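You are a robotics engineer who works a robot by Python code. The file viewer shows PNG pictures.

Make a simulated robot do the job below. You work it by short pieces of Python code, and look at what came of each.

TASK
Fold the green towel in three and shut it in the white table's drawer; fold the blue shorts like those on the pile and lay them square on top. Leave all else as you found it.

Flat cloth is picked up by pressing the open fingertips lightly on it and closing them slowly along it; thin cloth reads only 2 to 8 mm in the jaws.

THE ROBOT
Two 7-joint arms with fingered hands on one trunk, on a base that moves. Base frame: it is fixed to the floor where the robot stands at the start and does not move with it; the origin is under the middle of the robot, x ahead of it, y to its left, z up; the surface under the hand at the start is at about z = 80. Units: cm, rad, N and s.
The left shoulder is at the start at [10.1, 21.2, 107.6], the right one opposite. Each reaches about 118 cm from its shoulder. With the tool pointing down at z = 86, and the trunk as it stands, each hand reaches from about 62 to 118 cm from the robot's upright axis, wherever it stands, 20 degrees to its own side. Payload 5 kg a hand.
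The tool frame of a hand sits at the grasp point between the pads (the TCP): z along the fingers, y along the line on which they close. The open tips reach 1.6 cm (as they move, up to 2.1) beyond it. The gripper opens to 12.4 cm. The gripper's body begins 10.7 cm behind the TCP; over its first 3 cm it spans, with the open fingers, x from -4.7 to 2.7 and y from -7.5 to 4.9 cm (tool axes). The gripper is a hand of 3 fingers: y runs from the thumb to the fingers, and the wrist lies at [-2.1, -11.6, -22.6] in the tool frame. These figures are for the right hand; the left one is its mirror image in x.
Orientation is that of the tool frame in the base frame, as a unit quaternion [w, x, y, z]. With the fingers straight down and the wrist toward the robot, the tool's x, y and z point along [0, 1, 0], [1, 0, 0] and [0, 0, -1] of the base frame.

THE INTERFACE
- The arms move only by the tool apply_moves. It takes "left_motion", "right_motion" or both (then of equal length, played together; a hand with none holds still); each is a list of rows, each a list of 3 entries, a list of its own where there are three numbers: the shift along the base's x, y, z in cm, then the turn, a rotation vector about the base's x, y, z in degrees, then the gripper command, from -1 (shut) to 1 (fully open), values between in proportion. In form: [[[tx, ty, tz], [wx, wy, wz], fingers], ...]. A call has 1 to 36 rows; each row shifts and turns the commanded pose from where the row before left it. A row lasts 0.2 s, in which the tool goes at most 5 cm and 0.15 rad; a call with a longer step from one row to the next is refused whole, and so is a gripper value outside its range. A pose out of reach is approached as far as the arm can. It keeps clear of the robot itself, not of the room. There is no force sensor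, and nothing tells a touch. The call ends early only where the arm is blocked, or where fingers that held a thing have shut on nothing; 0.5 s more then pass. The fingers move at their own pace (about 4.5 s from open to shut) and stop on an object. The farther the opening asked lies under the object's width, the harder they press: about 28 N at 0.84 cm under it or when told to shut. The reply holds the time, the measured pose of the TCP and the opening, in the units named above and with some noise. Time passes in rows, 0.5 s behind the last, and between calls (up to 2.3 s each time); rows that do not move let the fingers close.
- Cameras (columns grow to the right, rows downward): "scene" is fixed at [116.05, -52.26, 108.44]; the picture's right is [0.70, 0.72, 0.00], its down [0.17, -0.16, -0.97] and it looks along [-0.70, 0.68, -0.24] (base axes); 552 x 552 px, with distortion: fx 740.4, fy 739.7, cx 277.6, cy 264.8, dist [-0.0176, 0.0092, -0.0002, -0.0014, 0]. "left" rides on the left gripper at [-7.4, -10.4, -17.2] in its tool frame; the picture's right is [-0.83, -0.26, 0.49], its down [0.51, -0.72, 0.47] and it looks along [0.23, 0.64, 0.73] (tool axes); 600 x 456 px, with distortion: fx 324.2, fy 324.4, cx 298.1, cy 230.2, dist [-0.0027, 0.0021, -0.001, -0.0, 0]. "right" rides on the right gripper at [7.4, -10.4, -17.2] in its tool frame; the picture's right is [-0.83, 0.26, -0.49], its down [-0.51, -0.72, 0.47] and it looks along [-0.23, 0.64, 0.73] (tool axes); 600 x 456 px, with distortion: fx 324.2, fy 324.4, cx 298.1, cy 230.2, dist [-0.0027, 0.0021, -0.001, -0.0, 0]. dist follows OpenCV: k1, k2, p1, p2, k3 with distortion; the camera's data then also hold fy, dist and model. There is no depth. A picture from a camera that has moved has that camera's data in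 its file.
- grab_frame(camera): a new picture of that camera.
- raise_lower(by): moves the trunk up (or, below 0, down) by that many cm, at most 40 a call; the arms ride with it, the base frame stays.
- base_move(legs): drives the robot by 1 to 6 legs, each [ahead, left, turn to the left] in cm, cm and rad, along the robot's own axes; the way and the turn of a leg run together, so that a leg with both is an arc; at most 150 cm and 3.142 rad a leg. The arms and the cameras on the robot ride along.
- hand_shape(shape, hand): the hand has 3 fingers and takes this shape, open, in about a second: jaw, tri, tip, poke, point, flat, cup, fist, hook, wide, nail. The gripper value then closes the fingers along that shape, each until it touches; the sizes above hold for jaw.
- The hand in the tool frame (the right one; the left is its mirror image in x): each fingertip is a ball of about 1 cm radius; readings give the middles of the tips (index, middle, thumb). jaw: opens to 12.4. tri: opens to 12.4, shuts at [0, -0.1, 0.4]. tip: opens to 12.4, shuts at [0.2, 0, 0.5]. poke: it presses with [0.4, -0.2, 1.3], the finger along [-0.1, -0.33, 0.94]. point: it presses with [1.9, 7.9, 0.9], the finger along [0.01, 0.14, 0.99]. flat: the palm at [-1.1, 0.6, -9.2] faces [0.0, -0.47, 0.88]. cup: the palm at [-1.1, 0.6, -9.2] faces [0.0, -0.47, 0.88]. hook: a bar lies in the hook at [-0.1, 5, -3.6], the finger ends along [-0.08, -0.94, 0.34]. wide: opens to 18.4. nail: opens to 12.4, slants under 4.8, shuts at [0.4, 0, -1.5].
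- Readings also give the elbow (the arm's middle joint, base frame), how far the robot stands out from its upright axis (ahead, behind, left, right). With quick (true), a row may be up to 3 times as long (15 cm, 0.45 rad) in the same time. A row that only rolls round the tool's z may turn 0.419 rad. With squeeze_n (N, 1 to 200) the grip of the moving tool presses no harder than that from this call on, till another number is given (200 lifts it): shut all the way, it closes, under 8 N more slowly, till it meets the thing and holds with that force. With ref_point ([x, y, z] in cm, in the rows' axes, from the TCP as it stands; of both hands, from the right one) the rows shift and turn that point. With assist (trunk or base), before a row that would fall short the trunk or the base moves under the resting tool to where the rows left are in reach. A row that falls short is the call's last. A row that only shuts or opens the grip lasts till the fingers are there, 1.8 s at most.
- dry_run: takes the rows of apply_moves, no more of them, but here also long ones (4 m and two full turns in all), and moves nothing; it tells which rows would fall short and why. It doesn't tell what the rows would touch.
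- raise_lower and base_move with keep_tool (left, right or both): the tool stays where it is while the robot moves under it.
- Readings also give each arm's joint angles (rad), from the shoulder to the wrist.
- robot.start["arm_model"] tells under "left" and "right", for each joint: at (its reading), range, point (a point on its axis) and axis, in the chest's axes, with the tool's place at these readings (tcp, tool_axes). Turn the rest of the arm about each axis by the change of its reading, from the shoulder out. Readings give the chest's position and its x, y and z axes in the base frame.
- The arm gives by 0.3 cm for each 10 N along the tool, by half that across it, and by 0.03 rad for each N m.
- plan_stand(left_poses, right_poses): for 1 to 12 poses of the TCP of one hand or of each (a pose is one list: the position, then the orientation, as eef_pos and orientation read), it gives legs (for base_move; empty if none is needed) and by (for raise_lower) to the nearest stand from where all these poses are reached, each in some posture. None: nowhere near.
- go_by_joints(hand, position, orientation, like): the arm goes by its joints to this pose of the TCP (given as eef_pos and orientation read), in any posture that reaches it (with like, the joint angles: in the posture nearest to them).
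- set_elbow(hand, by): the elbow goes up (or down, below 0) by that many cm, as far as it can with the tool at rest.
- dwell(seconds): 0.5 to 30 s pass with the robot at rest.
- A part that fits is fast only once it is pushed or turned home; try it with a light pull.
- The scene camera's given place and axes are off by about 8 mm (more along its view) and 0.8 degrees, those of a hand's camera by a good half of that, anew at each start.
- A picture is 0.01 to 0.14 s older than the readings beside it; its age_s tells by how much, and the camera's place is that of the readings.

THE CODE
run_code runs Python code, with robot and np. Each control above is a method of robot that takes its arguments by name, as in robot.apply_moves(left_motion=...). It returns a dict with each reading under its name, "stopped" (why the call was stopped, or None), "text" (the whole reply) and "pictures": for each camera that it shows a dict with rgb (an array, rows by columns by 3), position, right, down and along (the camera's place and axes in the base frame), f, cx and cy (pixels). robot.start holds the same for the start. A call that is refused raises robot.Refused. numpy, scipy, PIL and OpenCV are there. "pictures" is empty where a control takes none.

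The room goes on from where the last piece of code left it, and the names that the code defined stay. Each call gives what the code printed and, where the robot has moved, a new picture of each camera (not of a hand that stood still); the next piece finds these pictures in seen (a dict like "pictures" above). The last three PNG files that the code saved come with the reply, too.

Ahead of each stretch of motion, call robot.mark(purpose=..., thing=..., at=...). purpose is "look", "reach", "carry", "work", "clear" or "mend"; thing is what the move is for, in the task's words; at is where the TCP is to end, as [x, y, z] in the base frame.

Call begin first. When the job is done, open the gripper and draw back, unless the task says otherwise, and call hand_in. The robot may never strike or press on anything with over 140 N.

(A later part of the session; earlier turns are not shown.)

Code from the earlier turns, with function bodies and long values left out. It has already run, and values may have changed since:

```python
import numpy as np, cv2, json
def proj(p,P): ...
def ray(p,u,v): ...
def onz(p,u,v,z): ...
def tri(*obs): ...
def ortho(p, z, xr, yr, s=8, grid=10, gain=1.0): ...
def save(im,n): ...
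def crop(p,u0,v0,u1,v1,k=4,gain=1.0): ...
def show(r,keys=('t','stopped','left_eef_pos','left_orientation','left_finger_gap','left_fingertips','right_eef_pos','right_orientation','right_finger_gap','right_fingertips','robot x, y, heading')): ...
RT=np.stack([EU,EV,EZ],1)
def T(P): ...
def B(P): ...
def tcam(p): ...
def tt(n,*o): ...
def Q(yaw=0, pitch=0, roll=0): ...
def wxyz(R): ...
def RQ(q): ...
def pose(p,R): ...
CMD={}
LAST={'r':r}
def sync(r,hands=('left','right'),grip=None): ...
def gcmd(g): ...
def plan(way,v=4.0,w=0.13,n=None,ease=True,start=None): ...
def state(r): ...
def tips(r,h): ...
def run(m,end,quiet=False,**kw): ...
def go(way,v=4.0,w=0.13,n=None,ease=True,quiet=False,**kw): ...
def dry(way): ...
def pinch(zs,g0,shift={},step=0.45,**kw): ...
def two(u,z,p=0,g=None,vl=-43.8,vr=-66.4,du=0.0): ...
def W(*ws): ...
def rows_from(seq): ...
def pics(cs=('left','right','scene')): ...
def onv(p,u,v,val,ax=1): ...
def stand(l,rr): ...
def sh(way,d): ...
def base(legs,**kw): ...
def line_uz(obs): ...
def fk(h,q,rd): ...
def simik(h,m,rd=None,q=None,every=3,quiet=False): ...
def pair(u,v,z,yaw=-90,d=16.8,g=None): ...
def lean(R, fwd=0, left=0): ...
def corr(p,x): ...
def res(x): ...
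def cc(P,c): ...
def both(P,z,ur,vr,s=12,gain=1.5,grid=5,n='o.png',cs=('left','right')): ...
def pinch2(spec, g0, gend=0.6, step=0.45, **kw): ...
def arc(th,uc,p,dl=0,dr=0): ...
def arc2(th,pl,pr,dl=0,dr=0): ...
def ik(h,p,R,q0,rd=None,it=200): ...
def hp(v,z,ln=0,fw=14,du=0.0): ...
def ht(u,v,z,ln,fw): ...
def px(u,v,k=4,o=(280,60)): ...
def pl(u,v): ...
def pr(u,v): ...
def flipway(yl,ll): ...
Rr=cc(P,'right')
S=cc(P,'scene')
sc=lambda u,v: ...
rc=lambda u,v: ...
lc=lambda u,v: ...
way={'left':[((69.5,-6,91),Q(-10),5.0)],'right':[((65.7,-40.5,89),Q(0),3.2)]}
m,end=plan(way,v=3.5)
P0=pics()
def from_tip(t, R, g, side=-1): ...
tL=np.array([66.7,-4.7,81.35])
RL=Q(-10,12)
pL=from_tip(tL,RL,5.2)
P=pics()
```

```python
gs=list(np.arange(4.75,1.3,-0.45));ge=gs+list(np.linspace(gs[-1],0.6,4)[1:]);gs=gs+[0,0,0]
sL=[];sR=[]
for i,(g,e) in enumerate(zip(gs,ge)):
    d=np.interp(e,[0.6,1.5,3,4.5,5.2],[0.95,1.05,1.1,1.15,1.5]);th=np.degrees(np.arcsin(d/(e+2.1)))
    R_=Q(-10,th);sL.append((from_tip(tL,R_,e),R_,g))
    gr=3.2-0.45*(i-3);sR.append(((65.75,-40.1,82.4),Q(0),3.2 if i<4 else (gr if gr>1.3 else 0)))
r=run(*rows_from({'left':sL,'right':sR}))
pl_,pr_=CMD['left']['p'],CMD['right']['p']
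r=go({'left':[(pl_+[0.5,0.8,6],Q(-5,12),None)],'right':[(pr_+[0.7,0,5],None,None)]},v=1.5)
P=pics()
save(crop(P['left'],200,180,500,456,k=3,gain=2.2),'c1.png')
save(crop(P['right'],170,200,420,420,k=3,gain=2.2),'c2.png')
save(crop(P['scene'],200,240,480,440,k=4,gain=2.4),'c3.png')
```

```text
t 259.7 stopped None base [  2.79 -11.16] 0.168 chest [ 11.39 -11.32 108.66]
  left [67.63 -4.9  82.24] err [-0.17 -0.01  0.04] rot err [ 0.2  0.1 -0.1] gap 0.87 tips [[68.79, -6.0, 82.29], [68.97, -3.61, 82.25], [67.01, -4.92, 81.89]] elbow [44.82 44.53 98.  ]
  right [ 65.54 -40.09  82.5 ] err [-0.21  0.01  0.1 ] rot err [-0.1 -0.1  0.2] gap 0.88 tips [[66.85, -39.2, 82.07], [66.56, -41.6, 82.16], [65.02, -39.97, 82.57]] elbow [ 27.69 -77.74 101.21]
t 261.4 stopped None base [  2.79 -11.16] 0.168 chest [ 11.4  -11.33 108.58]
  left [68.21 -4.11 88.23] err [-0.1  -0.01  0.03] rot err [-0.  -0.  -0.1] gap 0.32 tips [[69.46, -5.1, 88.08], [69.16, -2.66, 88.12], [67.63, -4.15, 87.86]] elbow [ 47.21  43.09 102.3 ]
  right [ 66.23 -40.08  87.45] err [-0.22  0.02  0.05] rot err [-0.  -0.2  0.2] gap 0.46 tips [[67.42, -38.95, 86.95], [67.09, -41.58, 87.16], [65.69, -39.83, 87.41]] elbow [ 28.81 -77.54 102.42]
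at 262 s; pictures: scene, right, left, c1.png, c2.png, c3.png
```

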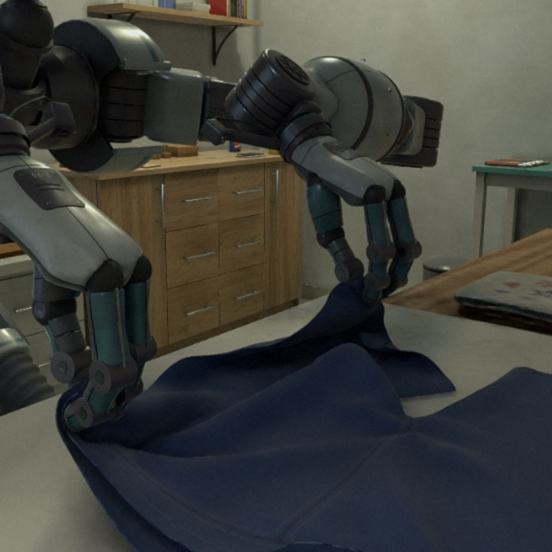

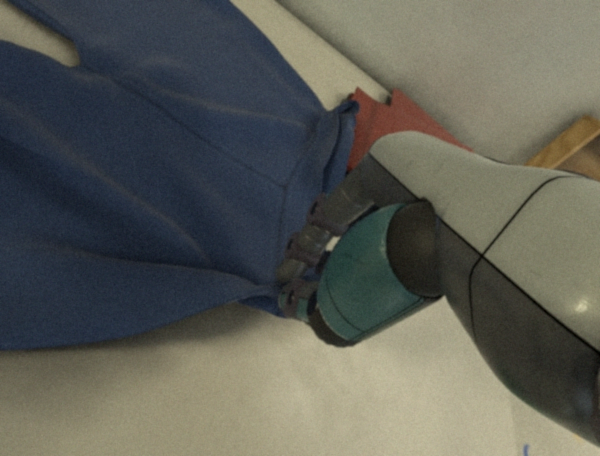

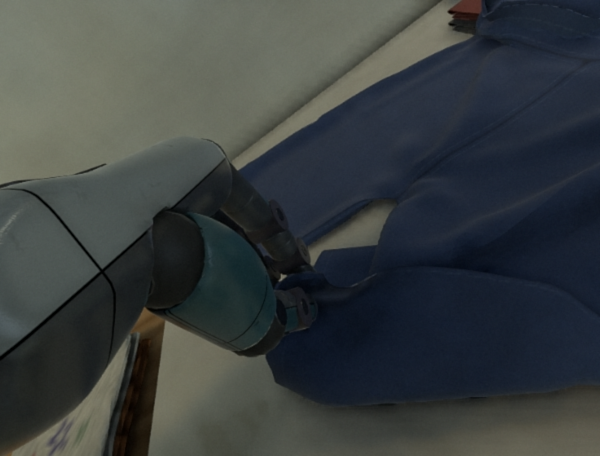

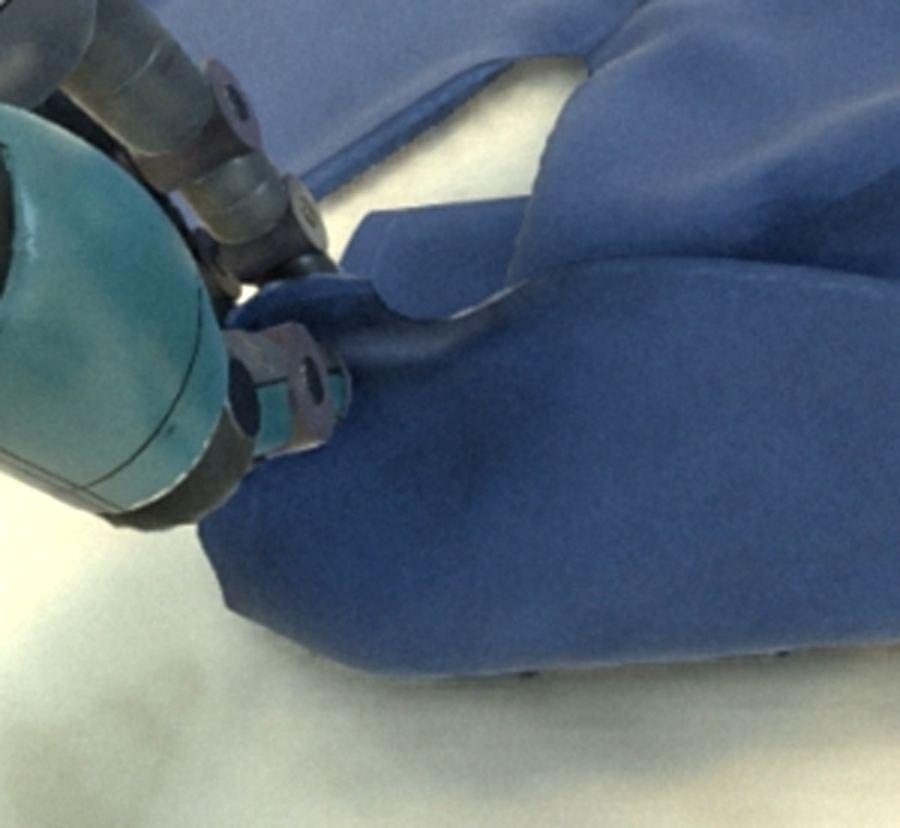

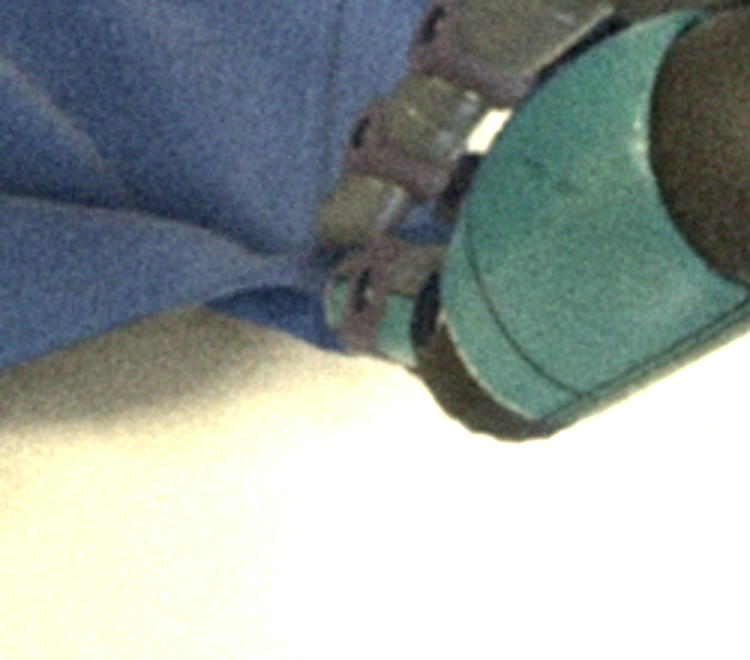

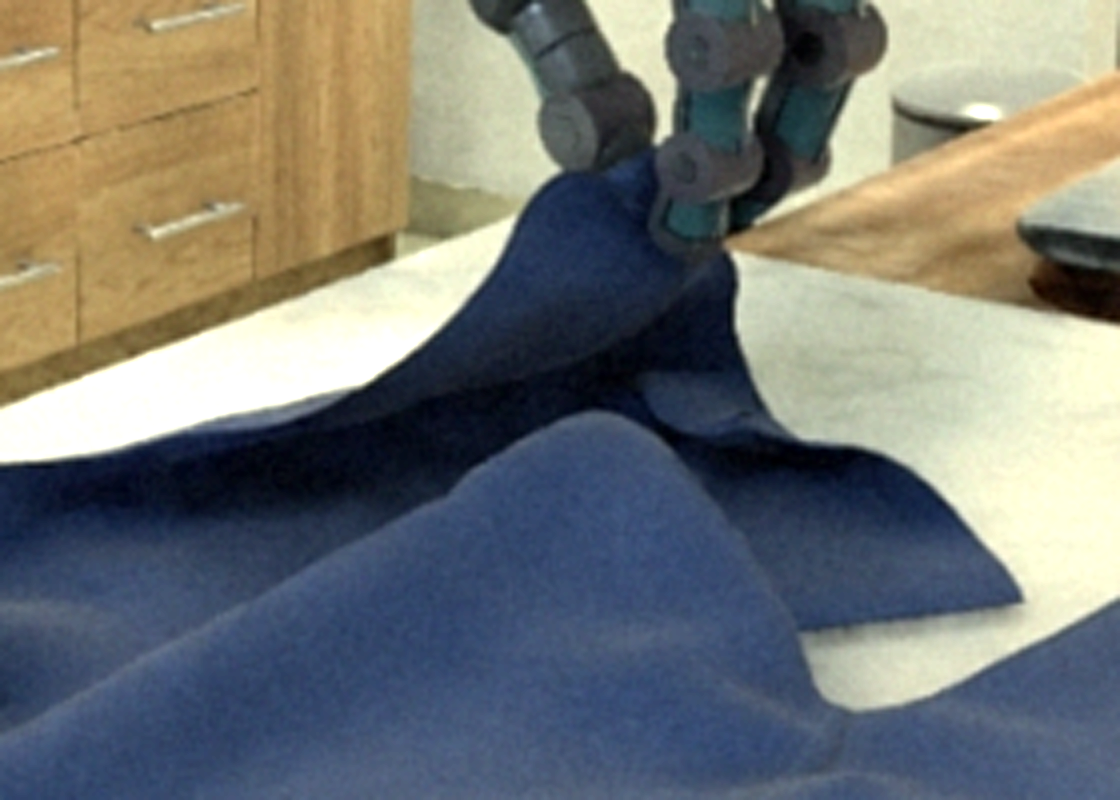

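```python
robot.mark(purpose='work',thing='blue shorts',at=[float(x) for x in B(np.array([78,2.5,108.]))])
way={'left':[((70,1,98),Q(8,8),None),((78,2.6,108),Q(20,0),None)],'right':[((70,-40,93.3),Q(0,-5),None),((78.5,-39.8,97),Q(0,-15),None)]}
fin={'left':[((95,2.6,103),Q(30,0),None),((107,2.5,86),Q(35,0),None)],'right':[((90,-39.6,94),Q(0,-25),None),((97,-39.5,86),Q(0,-30),None)]}
m,end=plan({h:way[h]+fin[h] for h in way},v=3); print(len(m['left_motion']),robot.dry_run(**m)['text'][:300])
for h in('left','right'):
    q=simik(h,m,quiet=True); print(h,q.round(2),fk(h,q,LAST['r'])[2][[3,4,5]].round(0).tolist())
r=go(way,v=2.8)
P=pics()
save(crop(P['scene'],150,20,552,552,k=2,gain=2.2),'c3.png')
```

```text
27 every row is in reach
left fingertips at the last pose, as now bent (base frame): [[106.5, 20.8, 85.5], [104.4, 22.3, 85.7], [104.5, 20.2, 85.8]]
right fingertips at the last pose, as now bent (base frame): [[102.7, -21.2, 85.0], [103.0, -23.8, 85.4], [101.6, -22.3, 86.2]]
left [ 2.15  0.33 -1.4   1.01  0.82 -1.47  1.28] [[59.0, 22.0, 105.0], [73.0, 16.0, 106.0], [96.0, -2.0, 109.0]]
right [ 2.09  0.52 -1.17  0.93  1.23 -1.66  0.34] [[56.0, -53.0, 103.0], [70.0, -52.0, 105.0], [98.0, -42.0, 111.0]]
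t 264.3 stopped None base [  2.79 -11.16] 0.168 chest [ 11.42 -11.34 108.52]
  left [ 77.86   2.56 108.  ] err [-0.14 -0.04  0.  ] rot err [ 0.2 -0.1 -0.3] gap 0.27 tips [[79.36, 1.97, 107.47], [78.08, 4.27, 107.73], [77.21, 2.3, 107.75]] elbow [ 49.71  39.3  116.71]
  right [ 78.31 -39.81  97.06] err [-0.19 -0.01  0.06] rot err [-0.  -0.3  0.1] gap 0.46 tips [[79.33, -38.68, 96.27], [79.06, -41.31, 96.56], [77.77, -39.56, 97.16]] elbow [ 43.16 -69.65 104.09]
at 265 s; pictures: scene, right, left, c3.png
```

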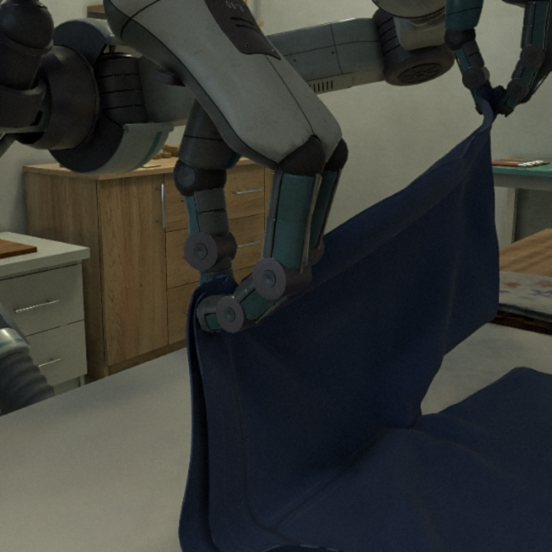

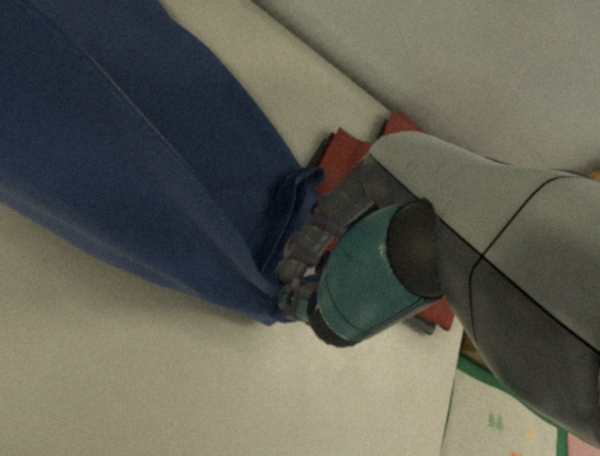

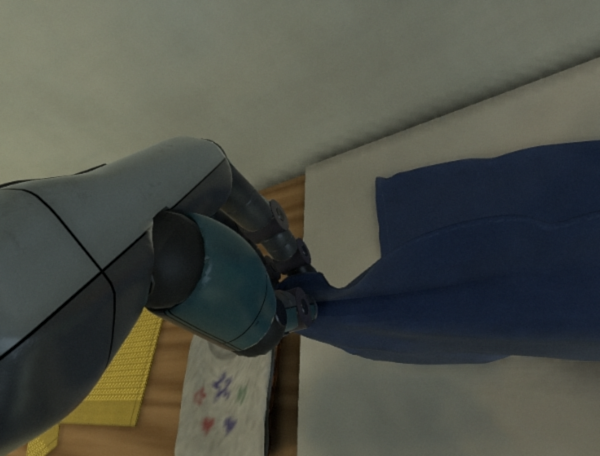

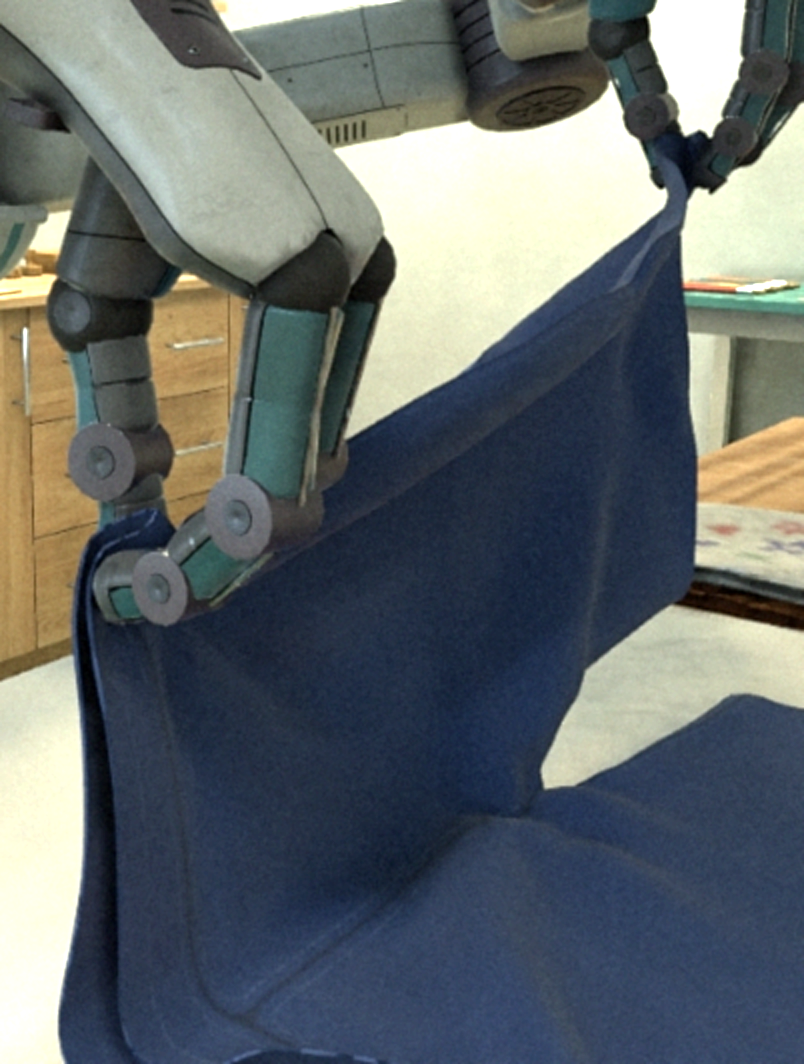

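```python
L=cc(P,'left');Rr=cc(P,'right');S=cc(P,'scene')
both(P,80.3,(72,118),(-48,12),s=11,gain=2.0,n='o.png')
for q in [(376,178),(390,176),(420,167),(495,157),(540,145),(599,140),(381,255),(378,220)]: print(q,onz(L,*q,80.3).round(1))
for q in [(160,3),(175,22),(215,55),(260,110),(300,165)]: print('R',q,onz(Rr,*q,80.3).round(1))
print('inner corner',onv(S,498,318,3.0).round(1),onv(S,498,318,5).round(1),'crotch',onz(S,420,418,80.5).round(1),'goodinner',onz(S,522,367,80.3).round(1))
save(crop(P['left'],270,130,600,400,k=3,gain=2.2),'c1.png')
```

```text
(376, 178) [110.3   2.9  80.3]
(390, 176) [109.8   0.4  80.3]
(420, 167) [109.6  -4.7  80.3]
(495, 157) [107.  -15.2  80.3]
(540, 145) [106.7 -20.9  80.3]
(599, 140) [104.6 -26.7  80.3]
(381, 255) [94.8  3.7 80.3]
(378, 220) [101.3   3.5  80.3]
R (160, 3) [108.  -11.5  80.3]
R (175, 22) [106.8 -14.3  80.3]
R (215, 55) [106.2 -20.6  80.3]
R (260, 110) [102.8 -29.4  80.3]
R (300, 165) [ 98.9 -37.9  80.3]
inner corner [79.8  3.  85. ] [79.1  5.  84.4] crotch [ 79.8 -15.1  80.5] goodinner [82.7  2.8 80.3]
at 265 s; pictures: o.png, c1.png
```

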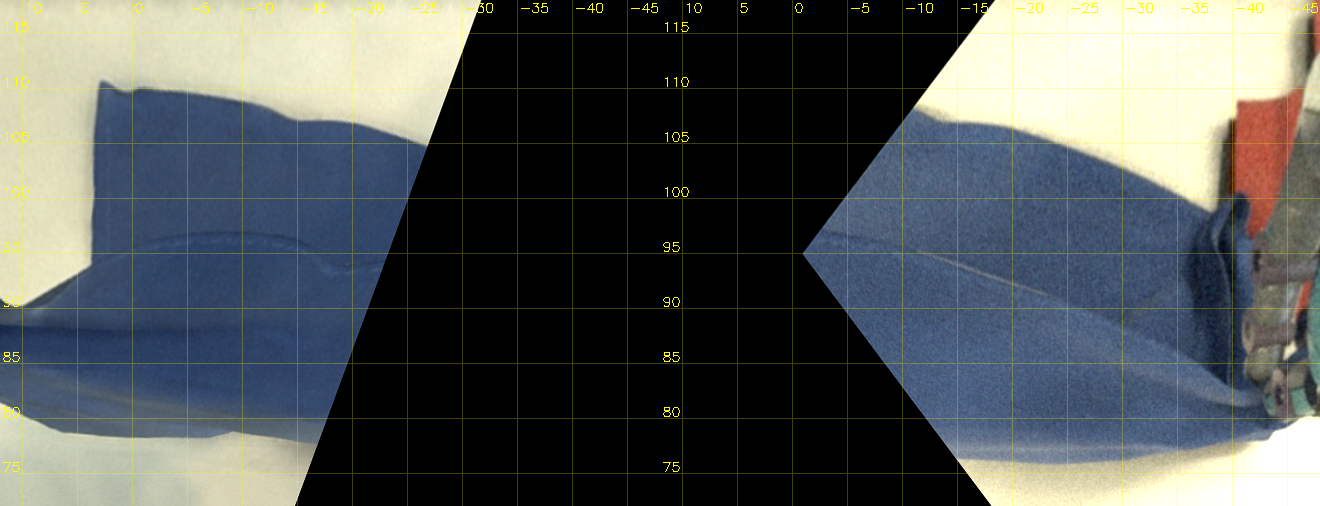

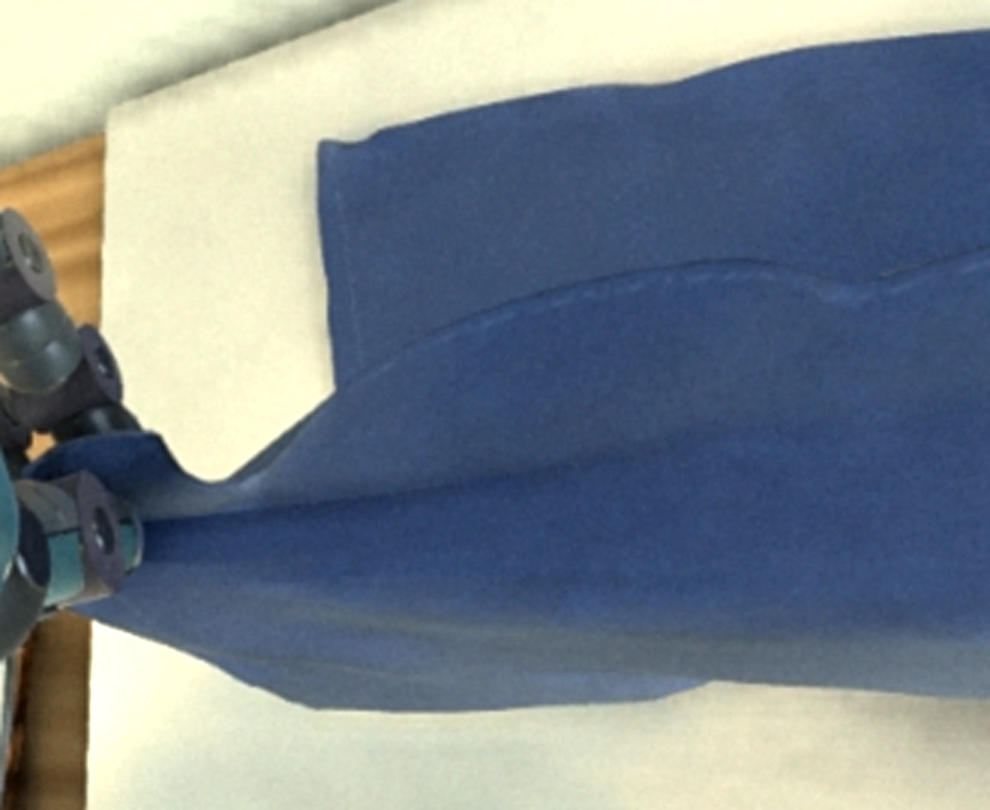

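```python
robot.mark(purpose='work',thing='blue shorts',at=[float(x) for x in B(np.array([105.4,1.8,86.5]))])
way={'left':[((93.2,2.3,103.8),Q(27,0),None),((102.6,2.0,94.2),Q(32,0),None),((105.5,1.8,86.5),Q(35,0),None)],
     'right':[((88.5,-39.8,95.8),Q(0,-22),None),((94.6,-39.8,90.8),Q(0,-28),None),((97,-39.8,87),Q(0,-32),None)]}
m,end=plan(way,v=2.4); print(len(m['left_motion']),robot.dry_run(**m)['text'][:100])
r=run(m,end)
P=pics()
both(P,81.5,(72,118),(-48,12),s=11,gain=2.0,n='o.png')
```

```text
20 every row is in reach
left fingertips at the last pose, as now bent (base frame): [[105.1, 19.9, 86.
t 269.1 stopped None base [  2.79 -11.16] 0.168 chest [ 11.44 -11.32 108.47]
  left [105.39   1.83  86.55] err [-0.11  0.03  0.05] rot err [ 0.1  0.2 -0.2] gap 0.29 tips [[106.99, 1.64, 86.01], [105.16, 3.53, 86.27], [104.83, 1.41, 86.3]] elbow [ 59.12  23.2  107.19]
  right [ 96.87 -39.71  87.05] err [-0.13  0.09  0.05] rot err [-0.1 -0.3 -0.1] gap 0.42 tips [[97.63, -38.58, 86.0], [97.42, -41.26, 86.35], [96.4, -39.47, 87.19]] elbow [ 56.63 -52.3  104.22]
at 269 s; pictures: scene, right, left, o.png
```

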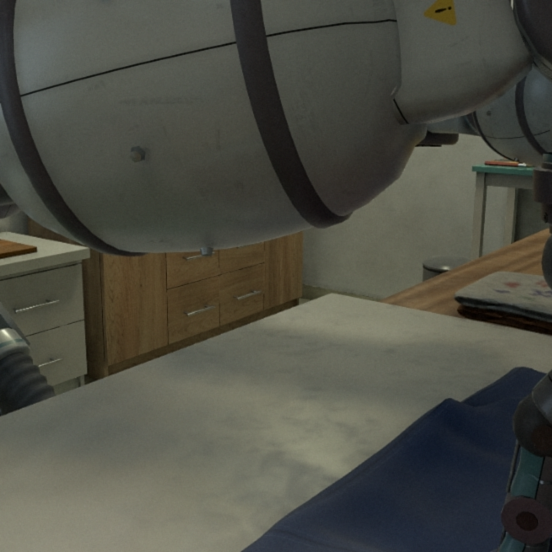

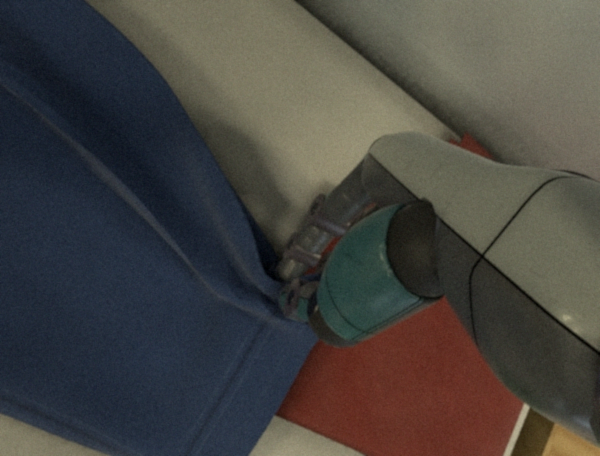

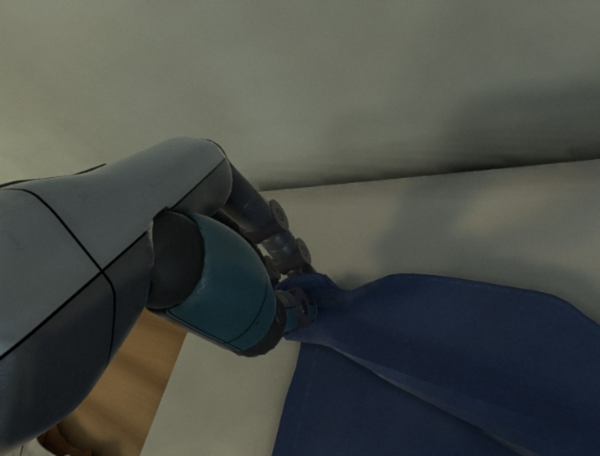

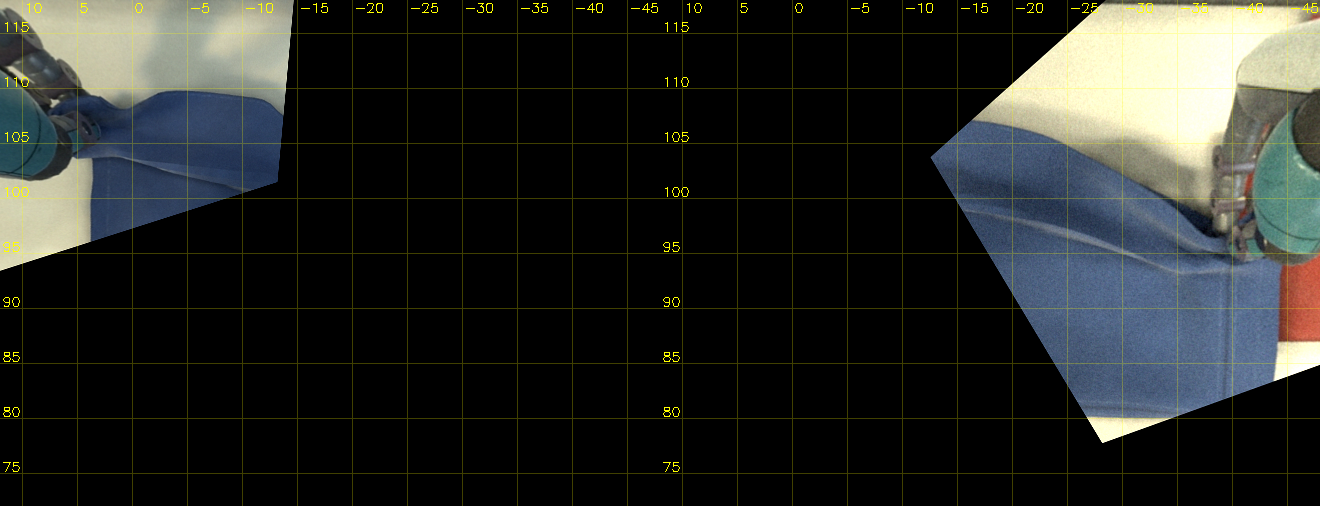

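```python
r=go({'left':[((106.5,1.6,83.2),Q(35,-6),None)],'right':[((98.2,-39.7,85.8),Q(0,-26),None)]},v=1.0,n=5,quiet=True)
robot.mark(purpose='clear',thing='blue shorts',at=[float(x) for x in B(np.array([105,3,96.]))])
sL=[];sR=[]
RL=CMD['left']['R'];tL=CMD['left']['p']+RL.apply([0,-1.2,0.4])@RT
for i,g in enumerate([1.0,1.5,2.0,2.5,3.0,3.5,3.5]):
    sL.append((from_tip(tL,RL,g)+[0,0,0.12*i],RL,g+0.4))
    sR.append(((98.2+g*0.45,-39.7,85.8+0.05*i),Q(0,-26+2.5*i),g+0.4))
r=run(*rows_from({'left':sL,'right':sR}),quiet=True)
pl_,pr_=CMD['left']['p'],CMD['right']['p']
r=go({'left':[(pl_+[0,0,4.5],None,None),((103,3,99),Q(-45,0),5.5)],'right':[(pr_+[0,0,4.5],None,None),((92,-27,101),Q(45,0),5.5)]},v=3.2)
P=pics()
both(P,81.2,(72,118),(-48,12),s=11,gain=2.0,n='o.png')
```

```text
t 276.3 stopped None base [  2.79 -11.16] 0.168 chest [ 11.37 -11.34 108.72]
  left [102.84   3.03  99.01] err [-0.16  0.03  0.01] rot err [ 0.   0.  -0.1] gap 5.29 tips [[104.83, -0.29, 98.55], [106.55, 1.56, 98.48], [100.14, 5.72, 98.62]] elbow [ 56.95  28.91 108.79]
  right [ 91.82 -26.96 101.05] err [-0.18  0.04  0.05] rot err [0.1 0.1 0. ] gap 5.34 tips [[93.97, -23.75, 100.56], [95.56, -25.45, 100.51], [89.0, -29.7, 100.68]] elbow [ 52.55 -59.41 104.01]
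at 276 s; pictures: scene, right, left, o.png
```

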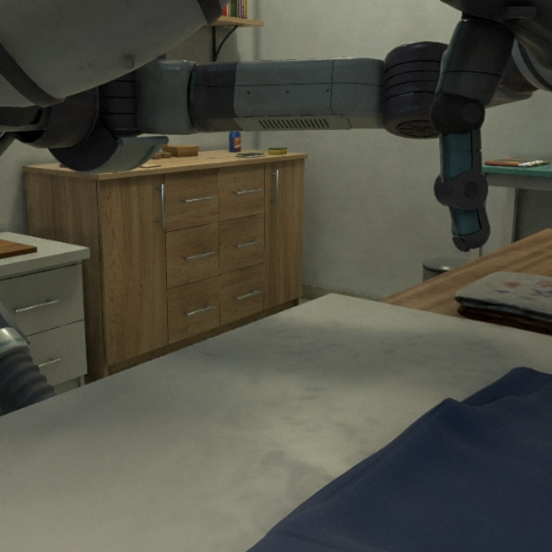

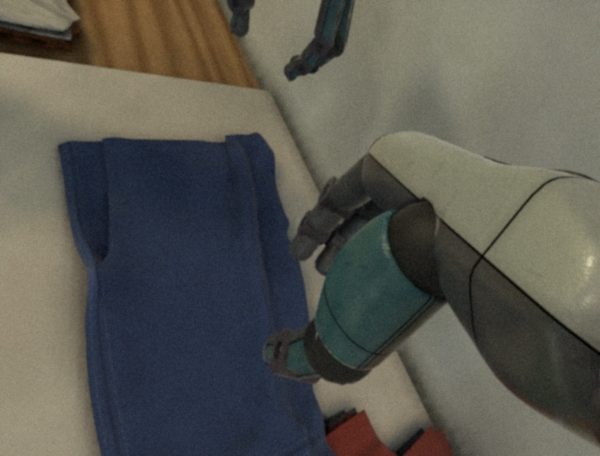

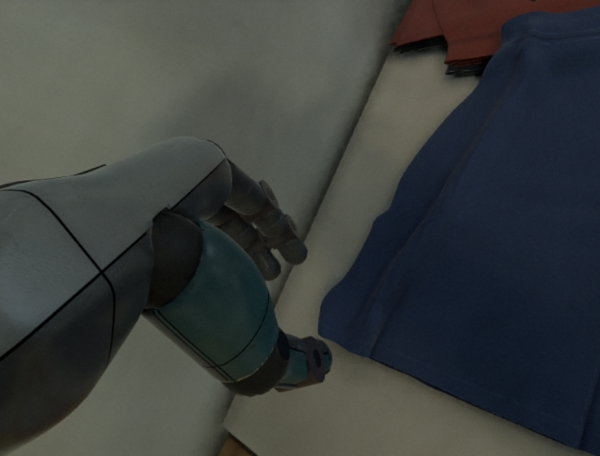

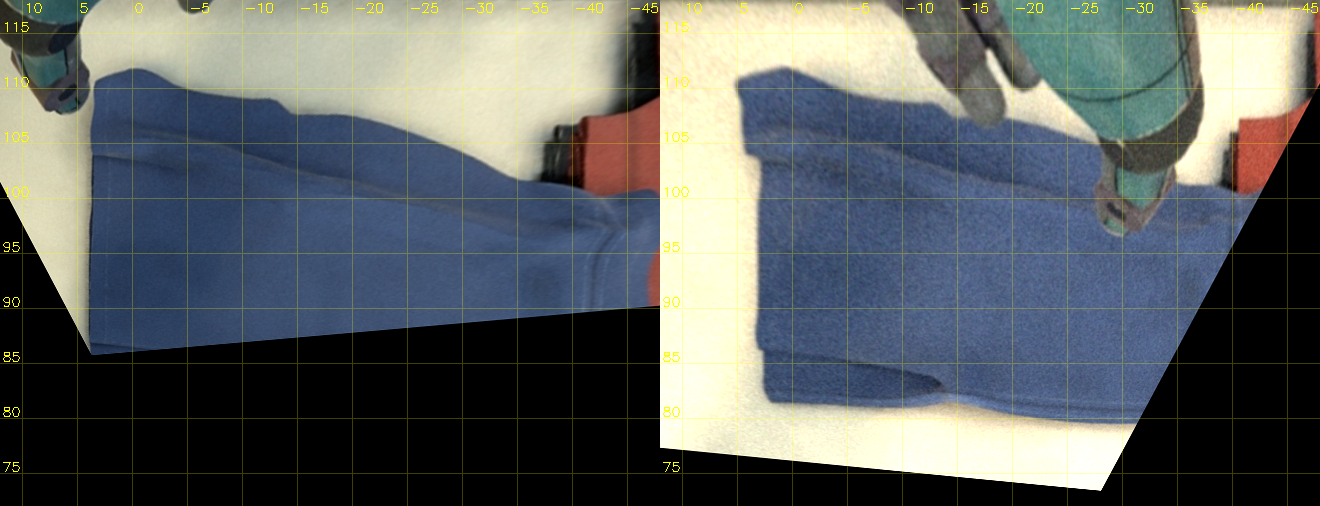

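```python
save(crop(P['left'],300,180,600,456,k=4,gain=2.4),'c1.png')
save(crop(P['right'],40,110,320,330,k=4,gain=2.2),'c2.png')
save(crop(P['left'],380,0,600,160,k=5,gain=2.4),'c3.png')
```

```text
at 276 s; pictures: c1.png, c2.png, c3.png
```

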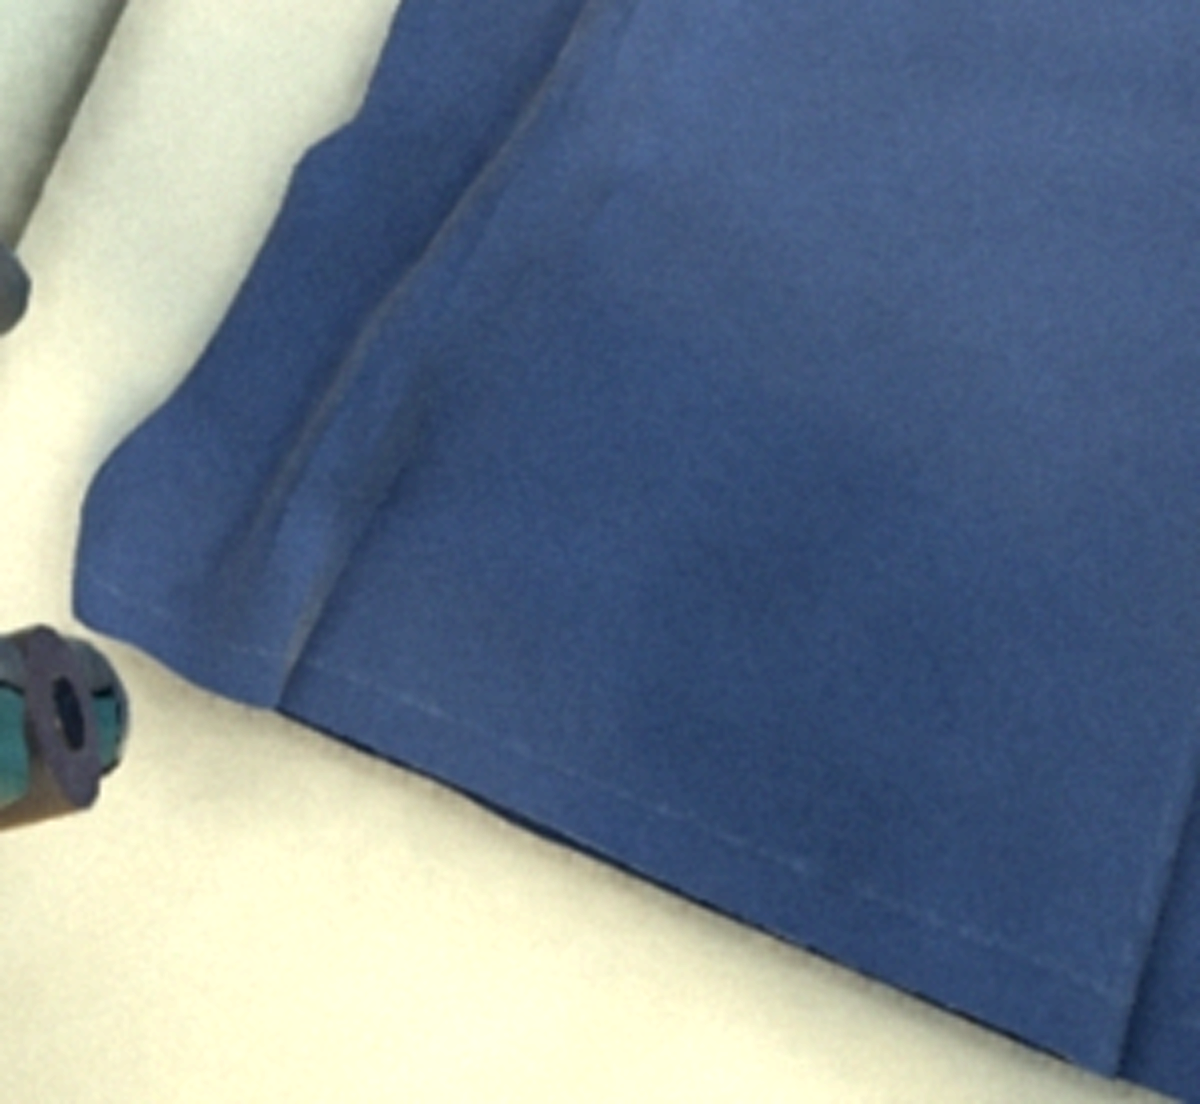

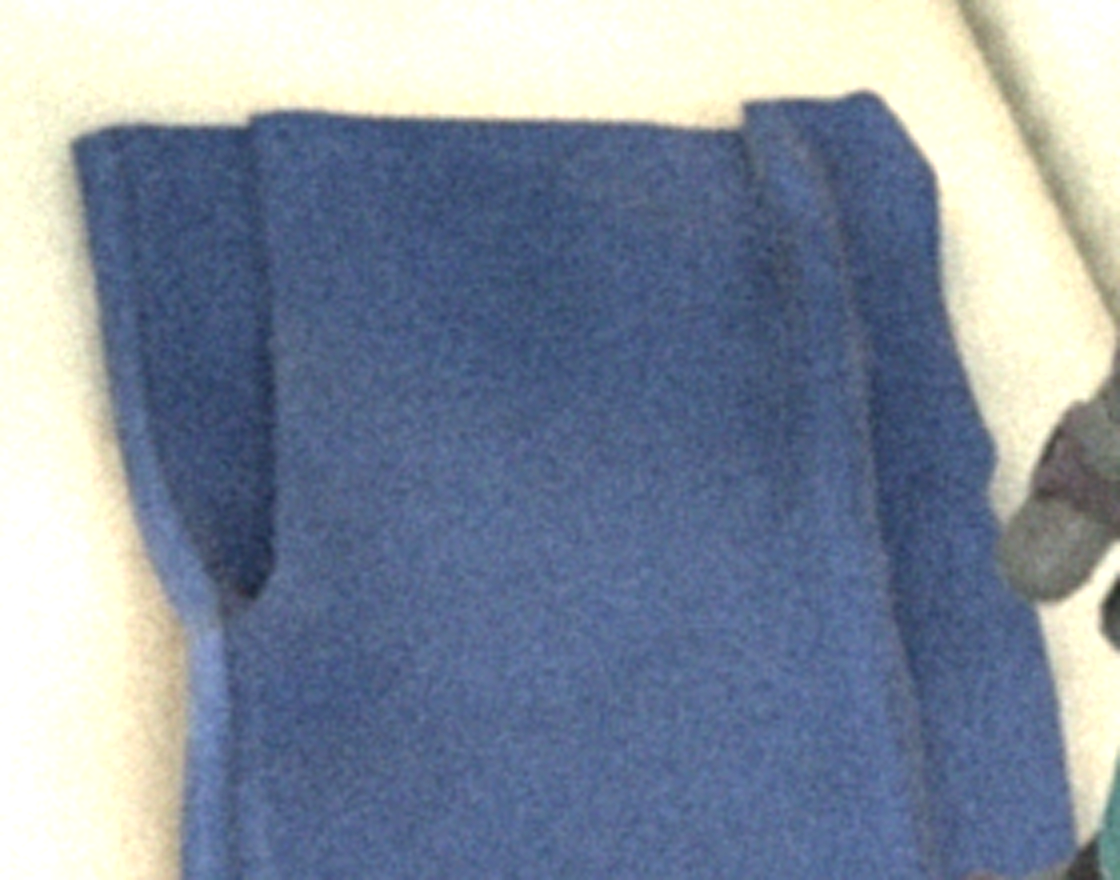

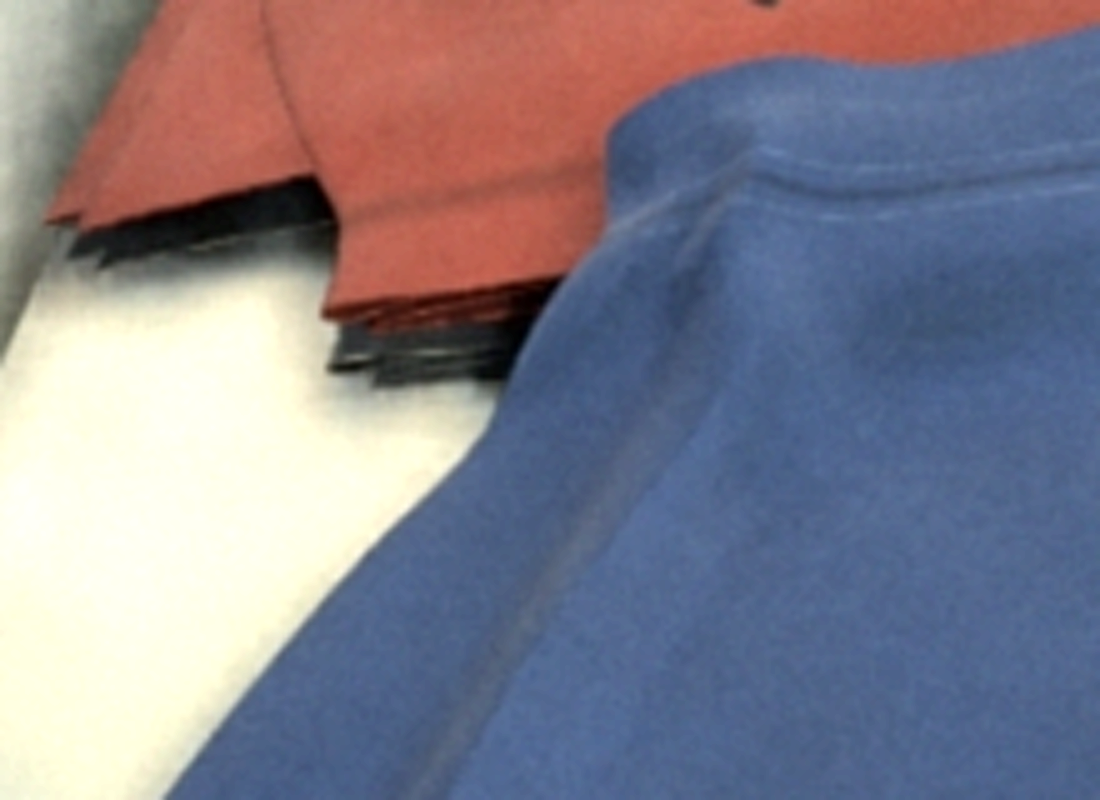

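```python
robot.mark(purpose='reach',thing='blue shorts',at=[float(x) for x in B(np.array([108,1.5,84.]))])
r=base([[16,-9,0.0]],keep_tool='both')
way={'left':[((107.5,1.8,89),Q(-90),4.8),((108,1.5,84.5),None,None)],'right':[((89,-1,90),lean(Q(90),0,2),4.8),((89,1.5,84.5),None,None)]}
m,end=plan(way,v=3.5); print(len(m['left_motion']),robot.dry_run(**m)['text'][:100])
for h in('left','right'):
    q=simik(h,m,quiet=True); print(h,q.round(2),fk(h,q,LAST['r'])[2][[3,4,5]].round(0).tolist())
```

```text
t 280.7 stopped None base [ 19.11 -19.87] 0.169 chest [ 27.44 -20.41 108.66]
  left [102.94   2.96  98.99] err [0. 0. 0.] rot err [0. 0. 0.] gap 5.29 tips [[104.93, -0.36, 98.53], [106.65, 1.5, 98.45], [100.24, 5.65, 98.6]] elbow [ 61.73  35.92 106.29]
  right [ 91.89 -26.99 101.11] err [0. 0. 0.] rot err [0. 0. 0.] gap 5.34 tips [[94.03, -23.78, 100.63], [95.63, -25.48, 100.58], [89.07, -29.73, 100.74]] elbow [ 66.44 -71.25 103.1 ]
13 every row is in reach
left fingertips at the last pose, as now bent (base frame): [[105.9, 16.1, 84.
left [ 1.99  0.64 -1.13  1.11  1.86 -1.48 -1.14] [[69.0, 27.0, 100.0], [83.0, 25.0, 102.0], [110.0, 13.0, 107.0]]
right [ 1.89  0.24 -1.16  1.6   1.46 -1.25 -0.33] [[74.0, -50.0, 94.0], [82.0, -38.0, 97.0], [91.0, -11.0, 107.0]]
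at 281 s; pictures: scene
```

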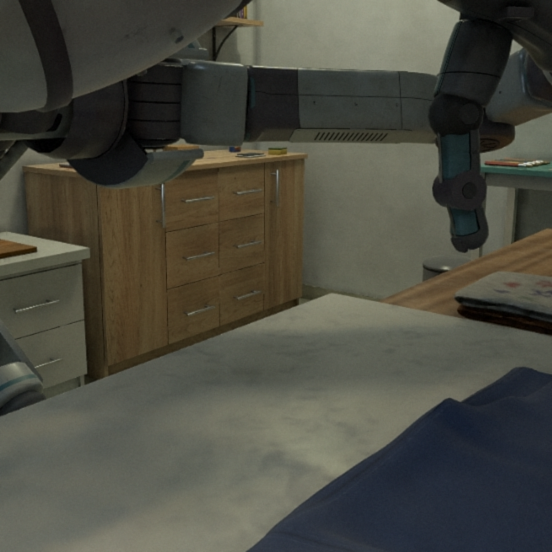

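```python
r=run(m,end)
P=pics()
both(P,80.8,(76,116),(-15,12),s=18,gain=2.0,n='o.png')
save(crop(P['left'],200,180,600,456,k=3,gain=2.4),'c1.png')
```

```text
t 283.8 stopped None base [ 19.11 -19.86] 0.169 chest [ 27.44 -20.37 108.61]
  left [107.99   1.58  84.42] err [-0.01  0.08 -0.08] rot err [-0.  -0.1 -0. ] gap 4.83 tips [[107.12, -1.68, 83.95], [109.59, -1.78, 83.93], [107.98, 5.03, 83.99]] elbow [68.56 26.82 99.62]
  right [89.    1.55 84.5 ] err [0.   0.05 0.  ] rot err [-0.2 -0.  -0.2] gap 4.85 tips [[88.18, 4.91, 84.1], [90.58, 4.97, 84.08], [89.04, -1.87, 83.93]] elbow [ 74.25 -49.46  93.39]
at 284 s; pictures: scene, right, left, o.png, c1.png
```

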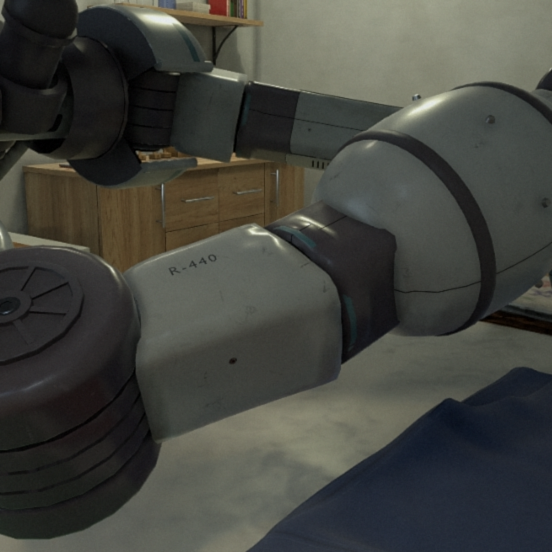

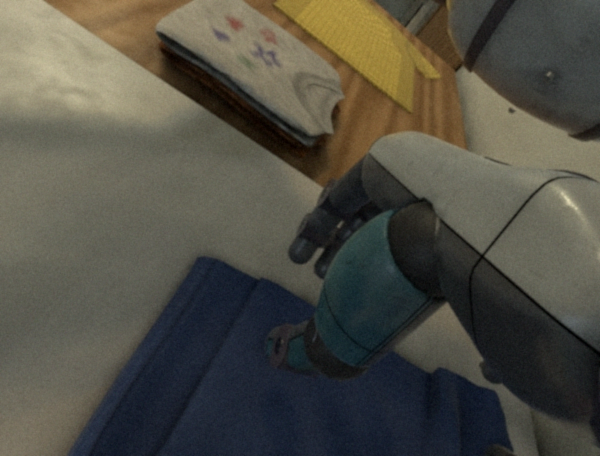

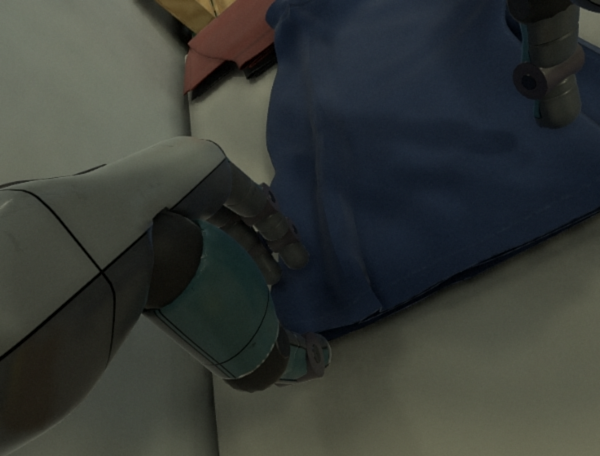

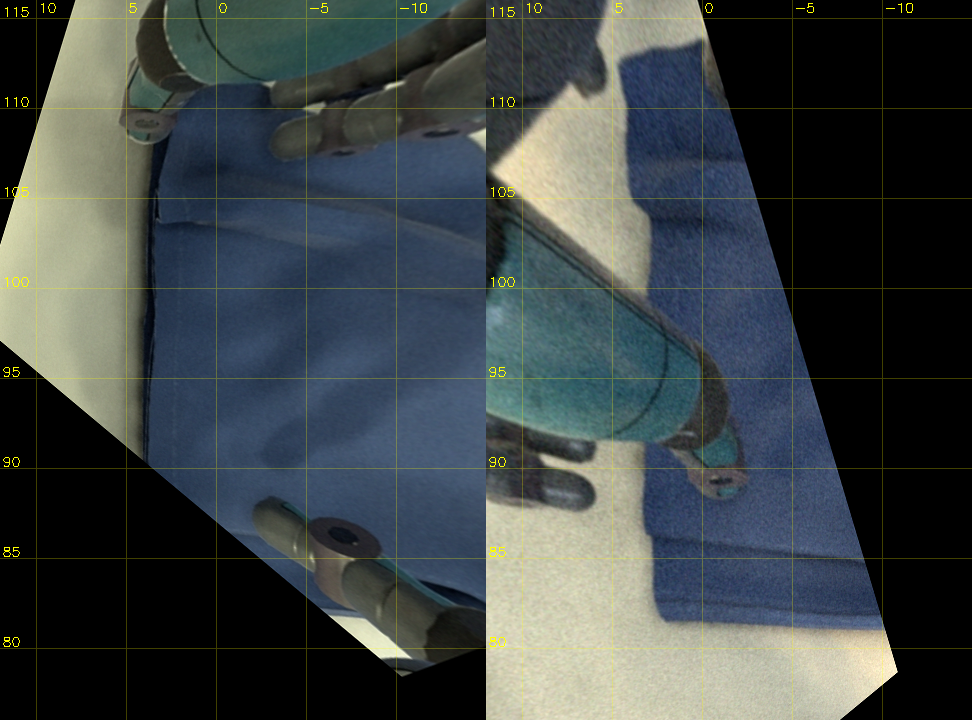

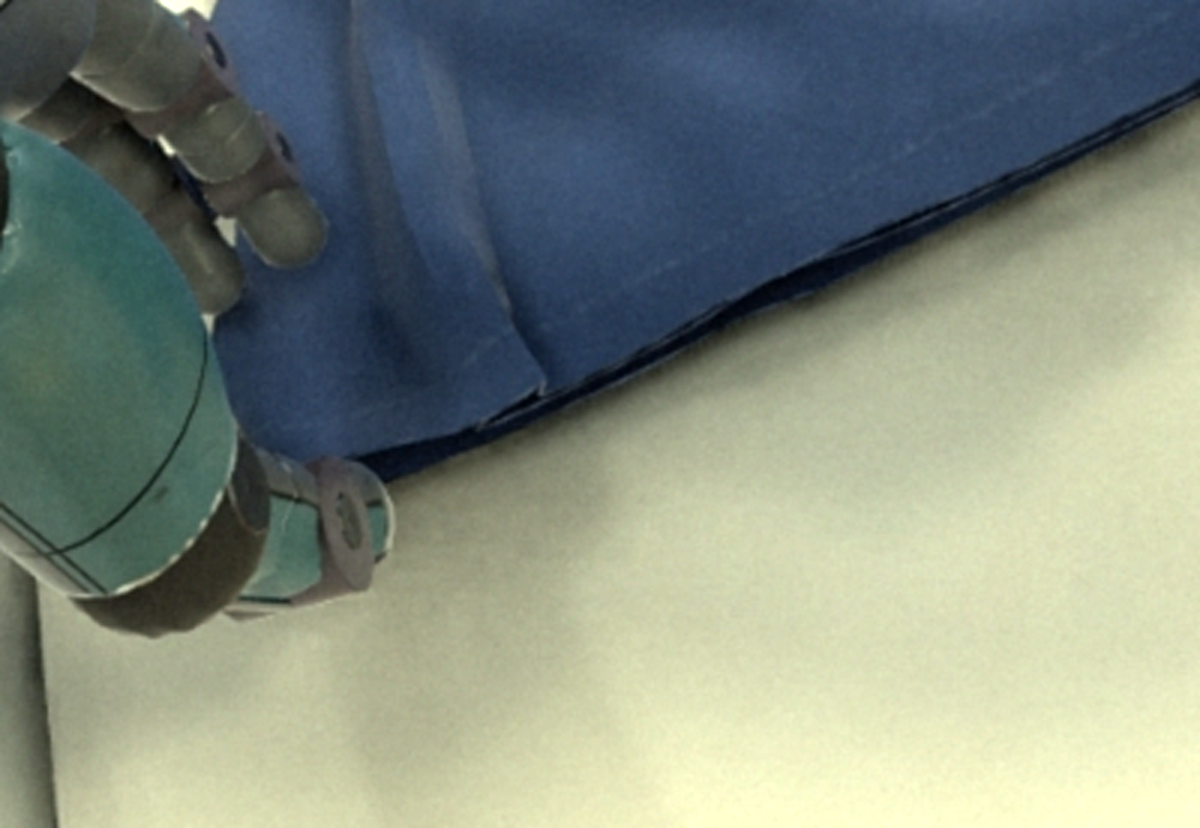

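```python
robot.mark(purpose='work',thing='blue shorts',at=[float(x) for x in B(np.array([85.3,1.4,82.1]))])
r=go({'left':[((107.8,1.5,81.55),Q(-90),None)],'right':[((89,1.4,82.1),None,None)]},v=1.0,n=4)
r=go({'right':[((85.2,1.3,82.1),None,None)]},v=0.8,n=7)
P=pics()
both(P,80.8,(76,116),(-15,12),s=18,gain=2.0,n='o.png')
```

```text
t 285.0 stopped None base [ 19.12 -19.86] 0.169 chest [ 27.39 -20.38 108.65]
  left [107.81   1.54  81.76] err [0.01 0.04 0.21] rot err [-0.1 -0.1 -0. ] gap 4.81 tips [[106.97, -1.72, 81.26], [109.41, -1.82, 81.28], [107.8, 4.99, 81.32]] elbow [68.18 27.   98.6 ]
  right [88.99  1.42 82.25] err [-0.01  0.02  0.15] rot err [-0.3 -0.1 -0.2] gap 4.85 tips [[88.17, 4.78, 81.84], [90.57, 4.84, 81.83], [89.03, -2.0, 81.69]] elbow [ 73.87 -49.9   92.48]
t 286.8 stopped None base [ 19.12 -19.86] 0.169 chest [ 27.4  -20.37 108.64]
  left [107.8    1.55  81.78] err [-0.    0.05  0.23] rot err [-0.2 -0.1 -0. ] gap 4.69 tips [[106.97, -1.71, 81.28], [109.41, -1.81, 81.31], [107.79, 5.0, 81.34]] elbow [68.2  27.07 98.59]
  right [85.18  1.32 82.2 ] err [-0.02  0.02  0.1 ] rot err [-0.  -0.1  0.1] gap 4.74 tips [[84.34, 4.68, 81.8], [86.74, 4.75, 81.79], [85.25, -2.18, 81.72]] elbow [ 73.38 -51.04  91.61]
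at 287 s; pictures: scene, right, left, o.png
```

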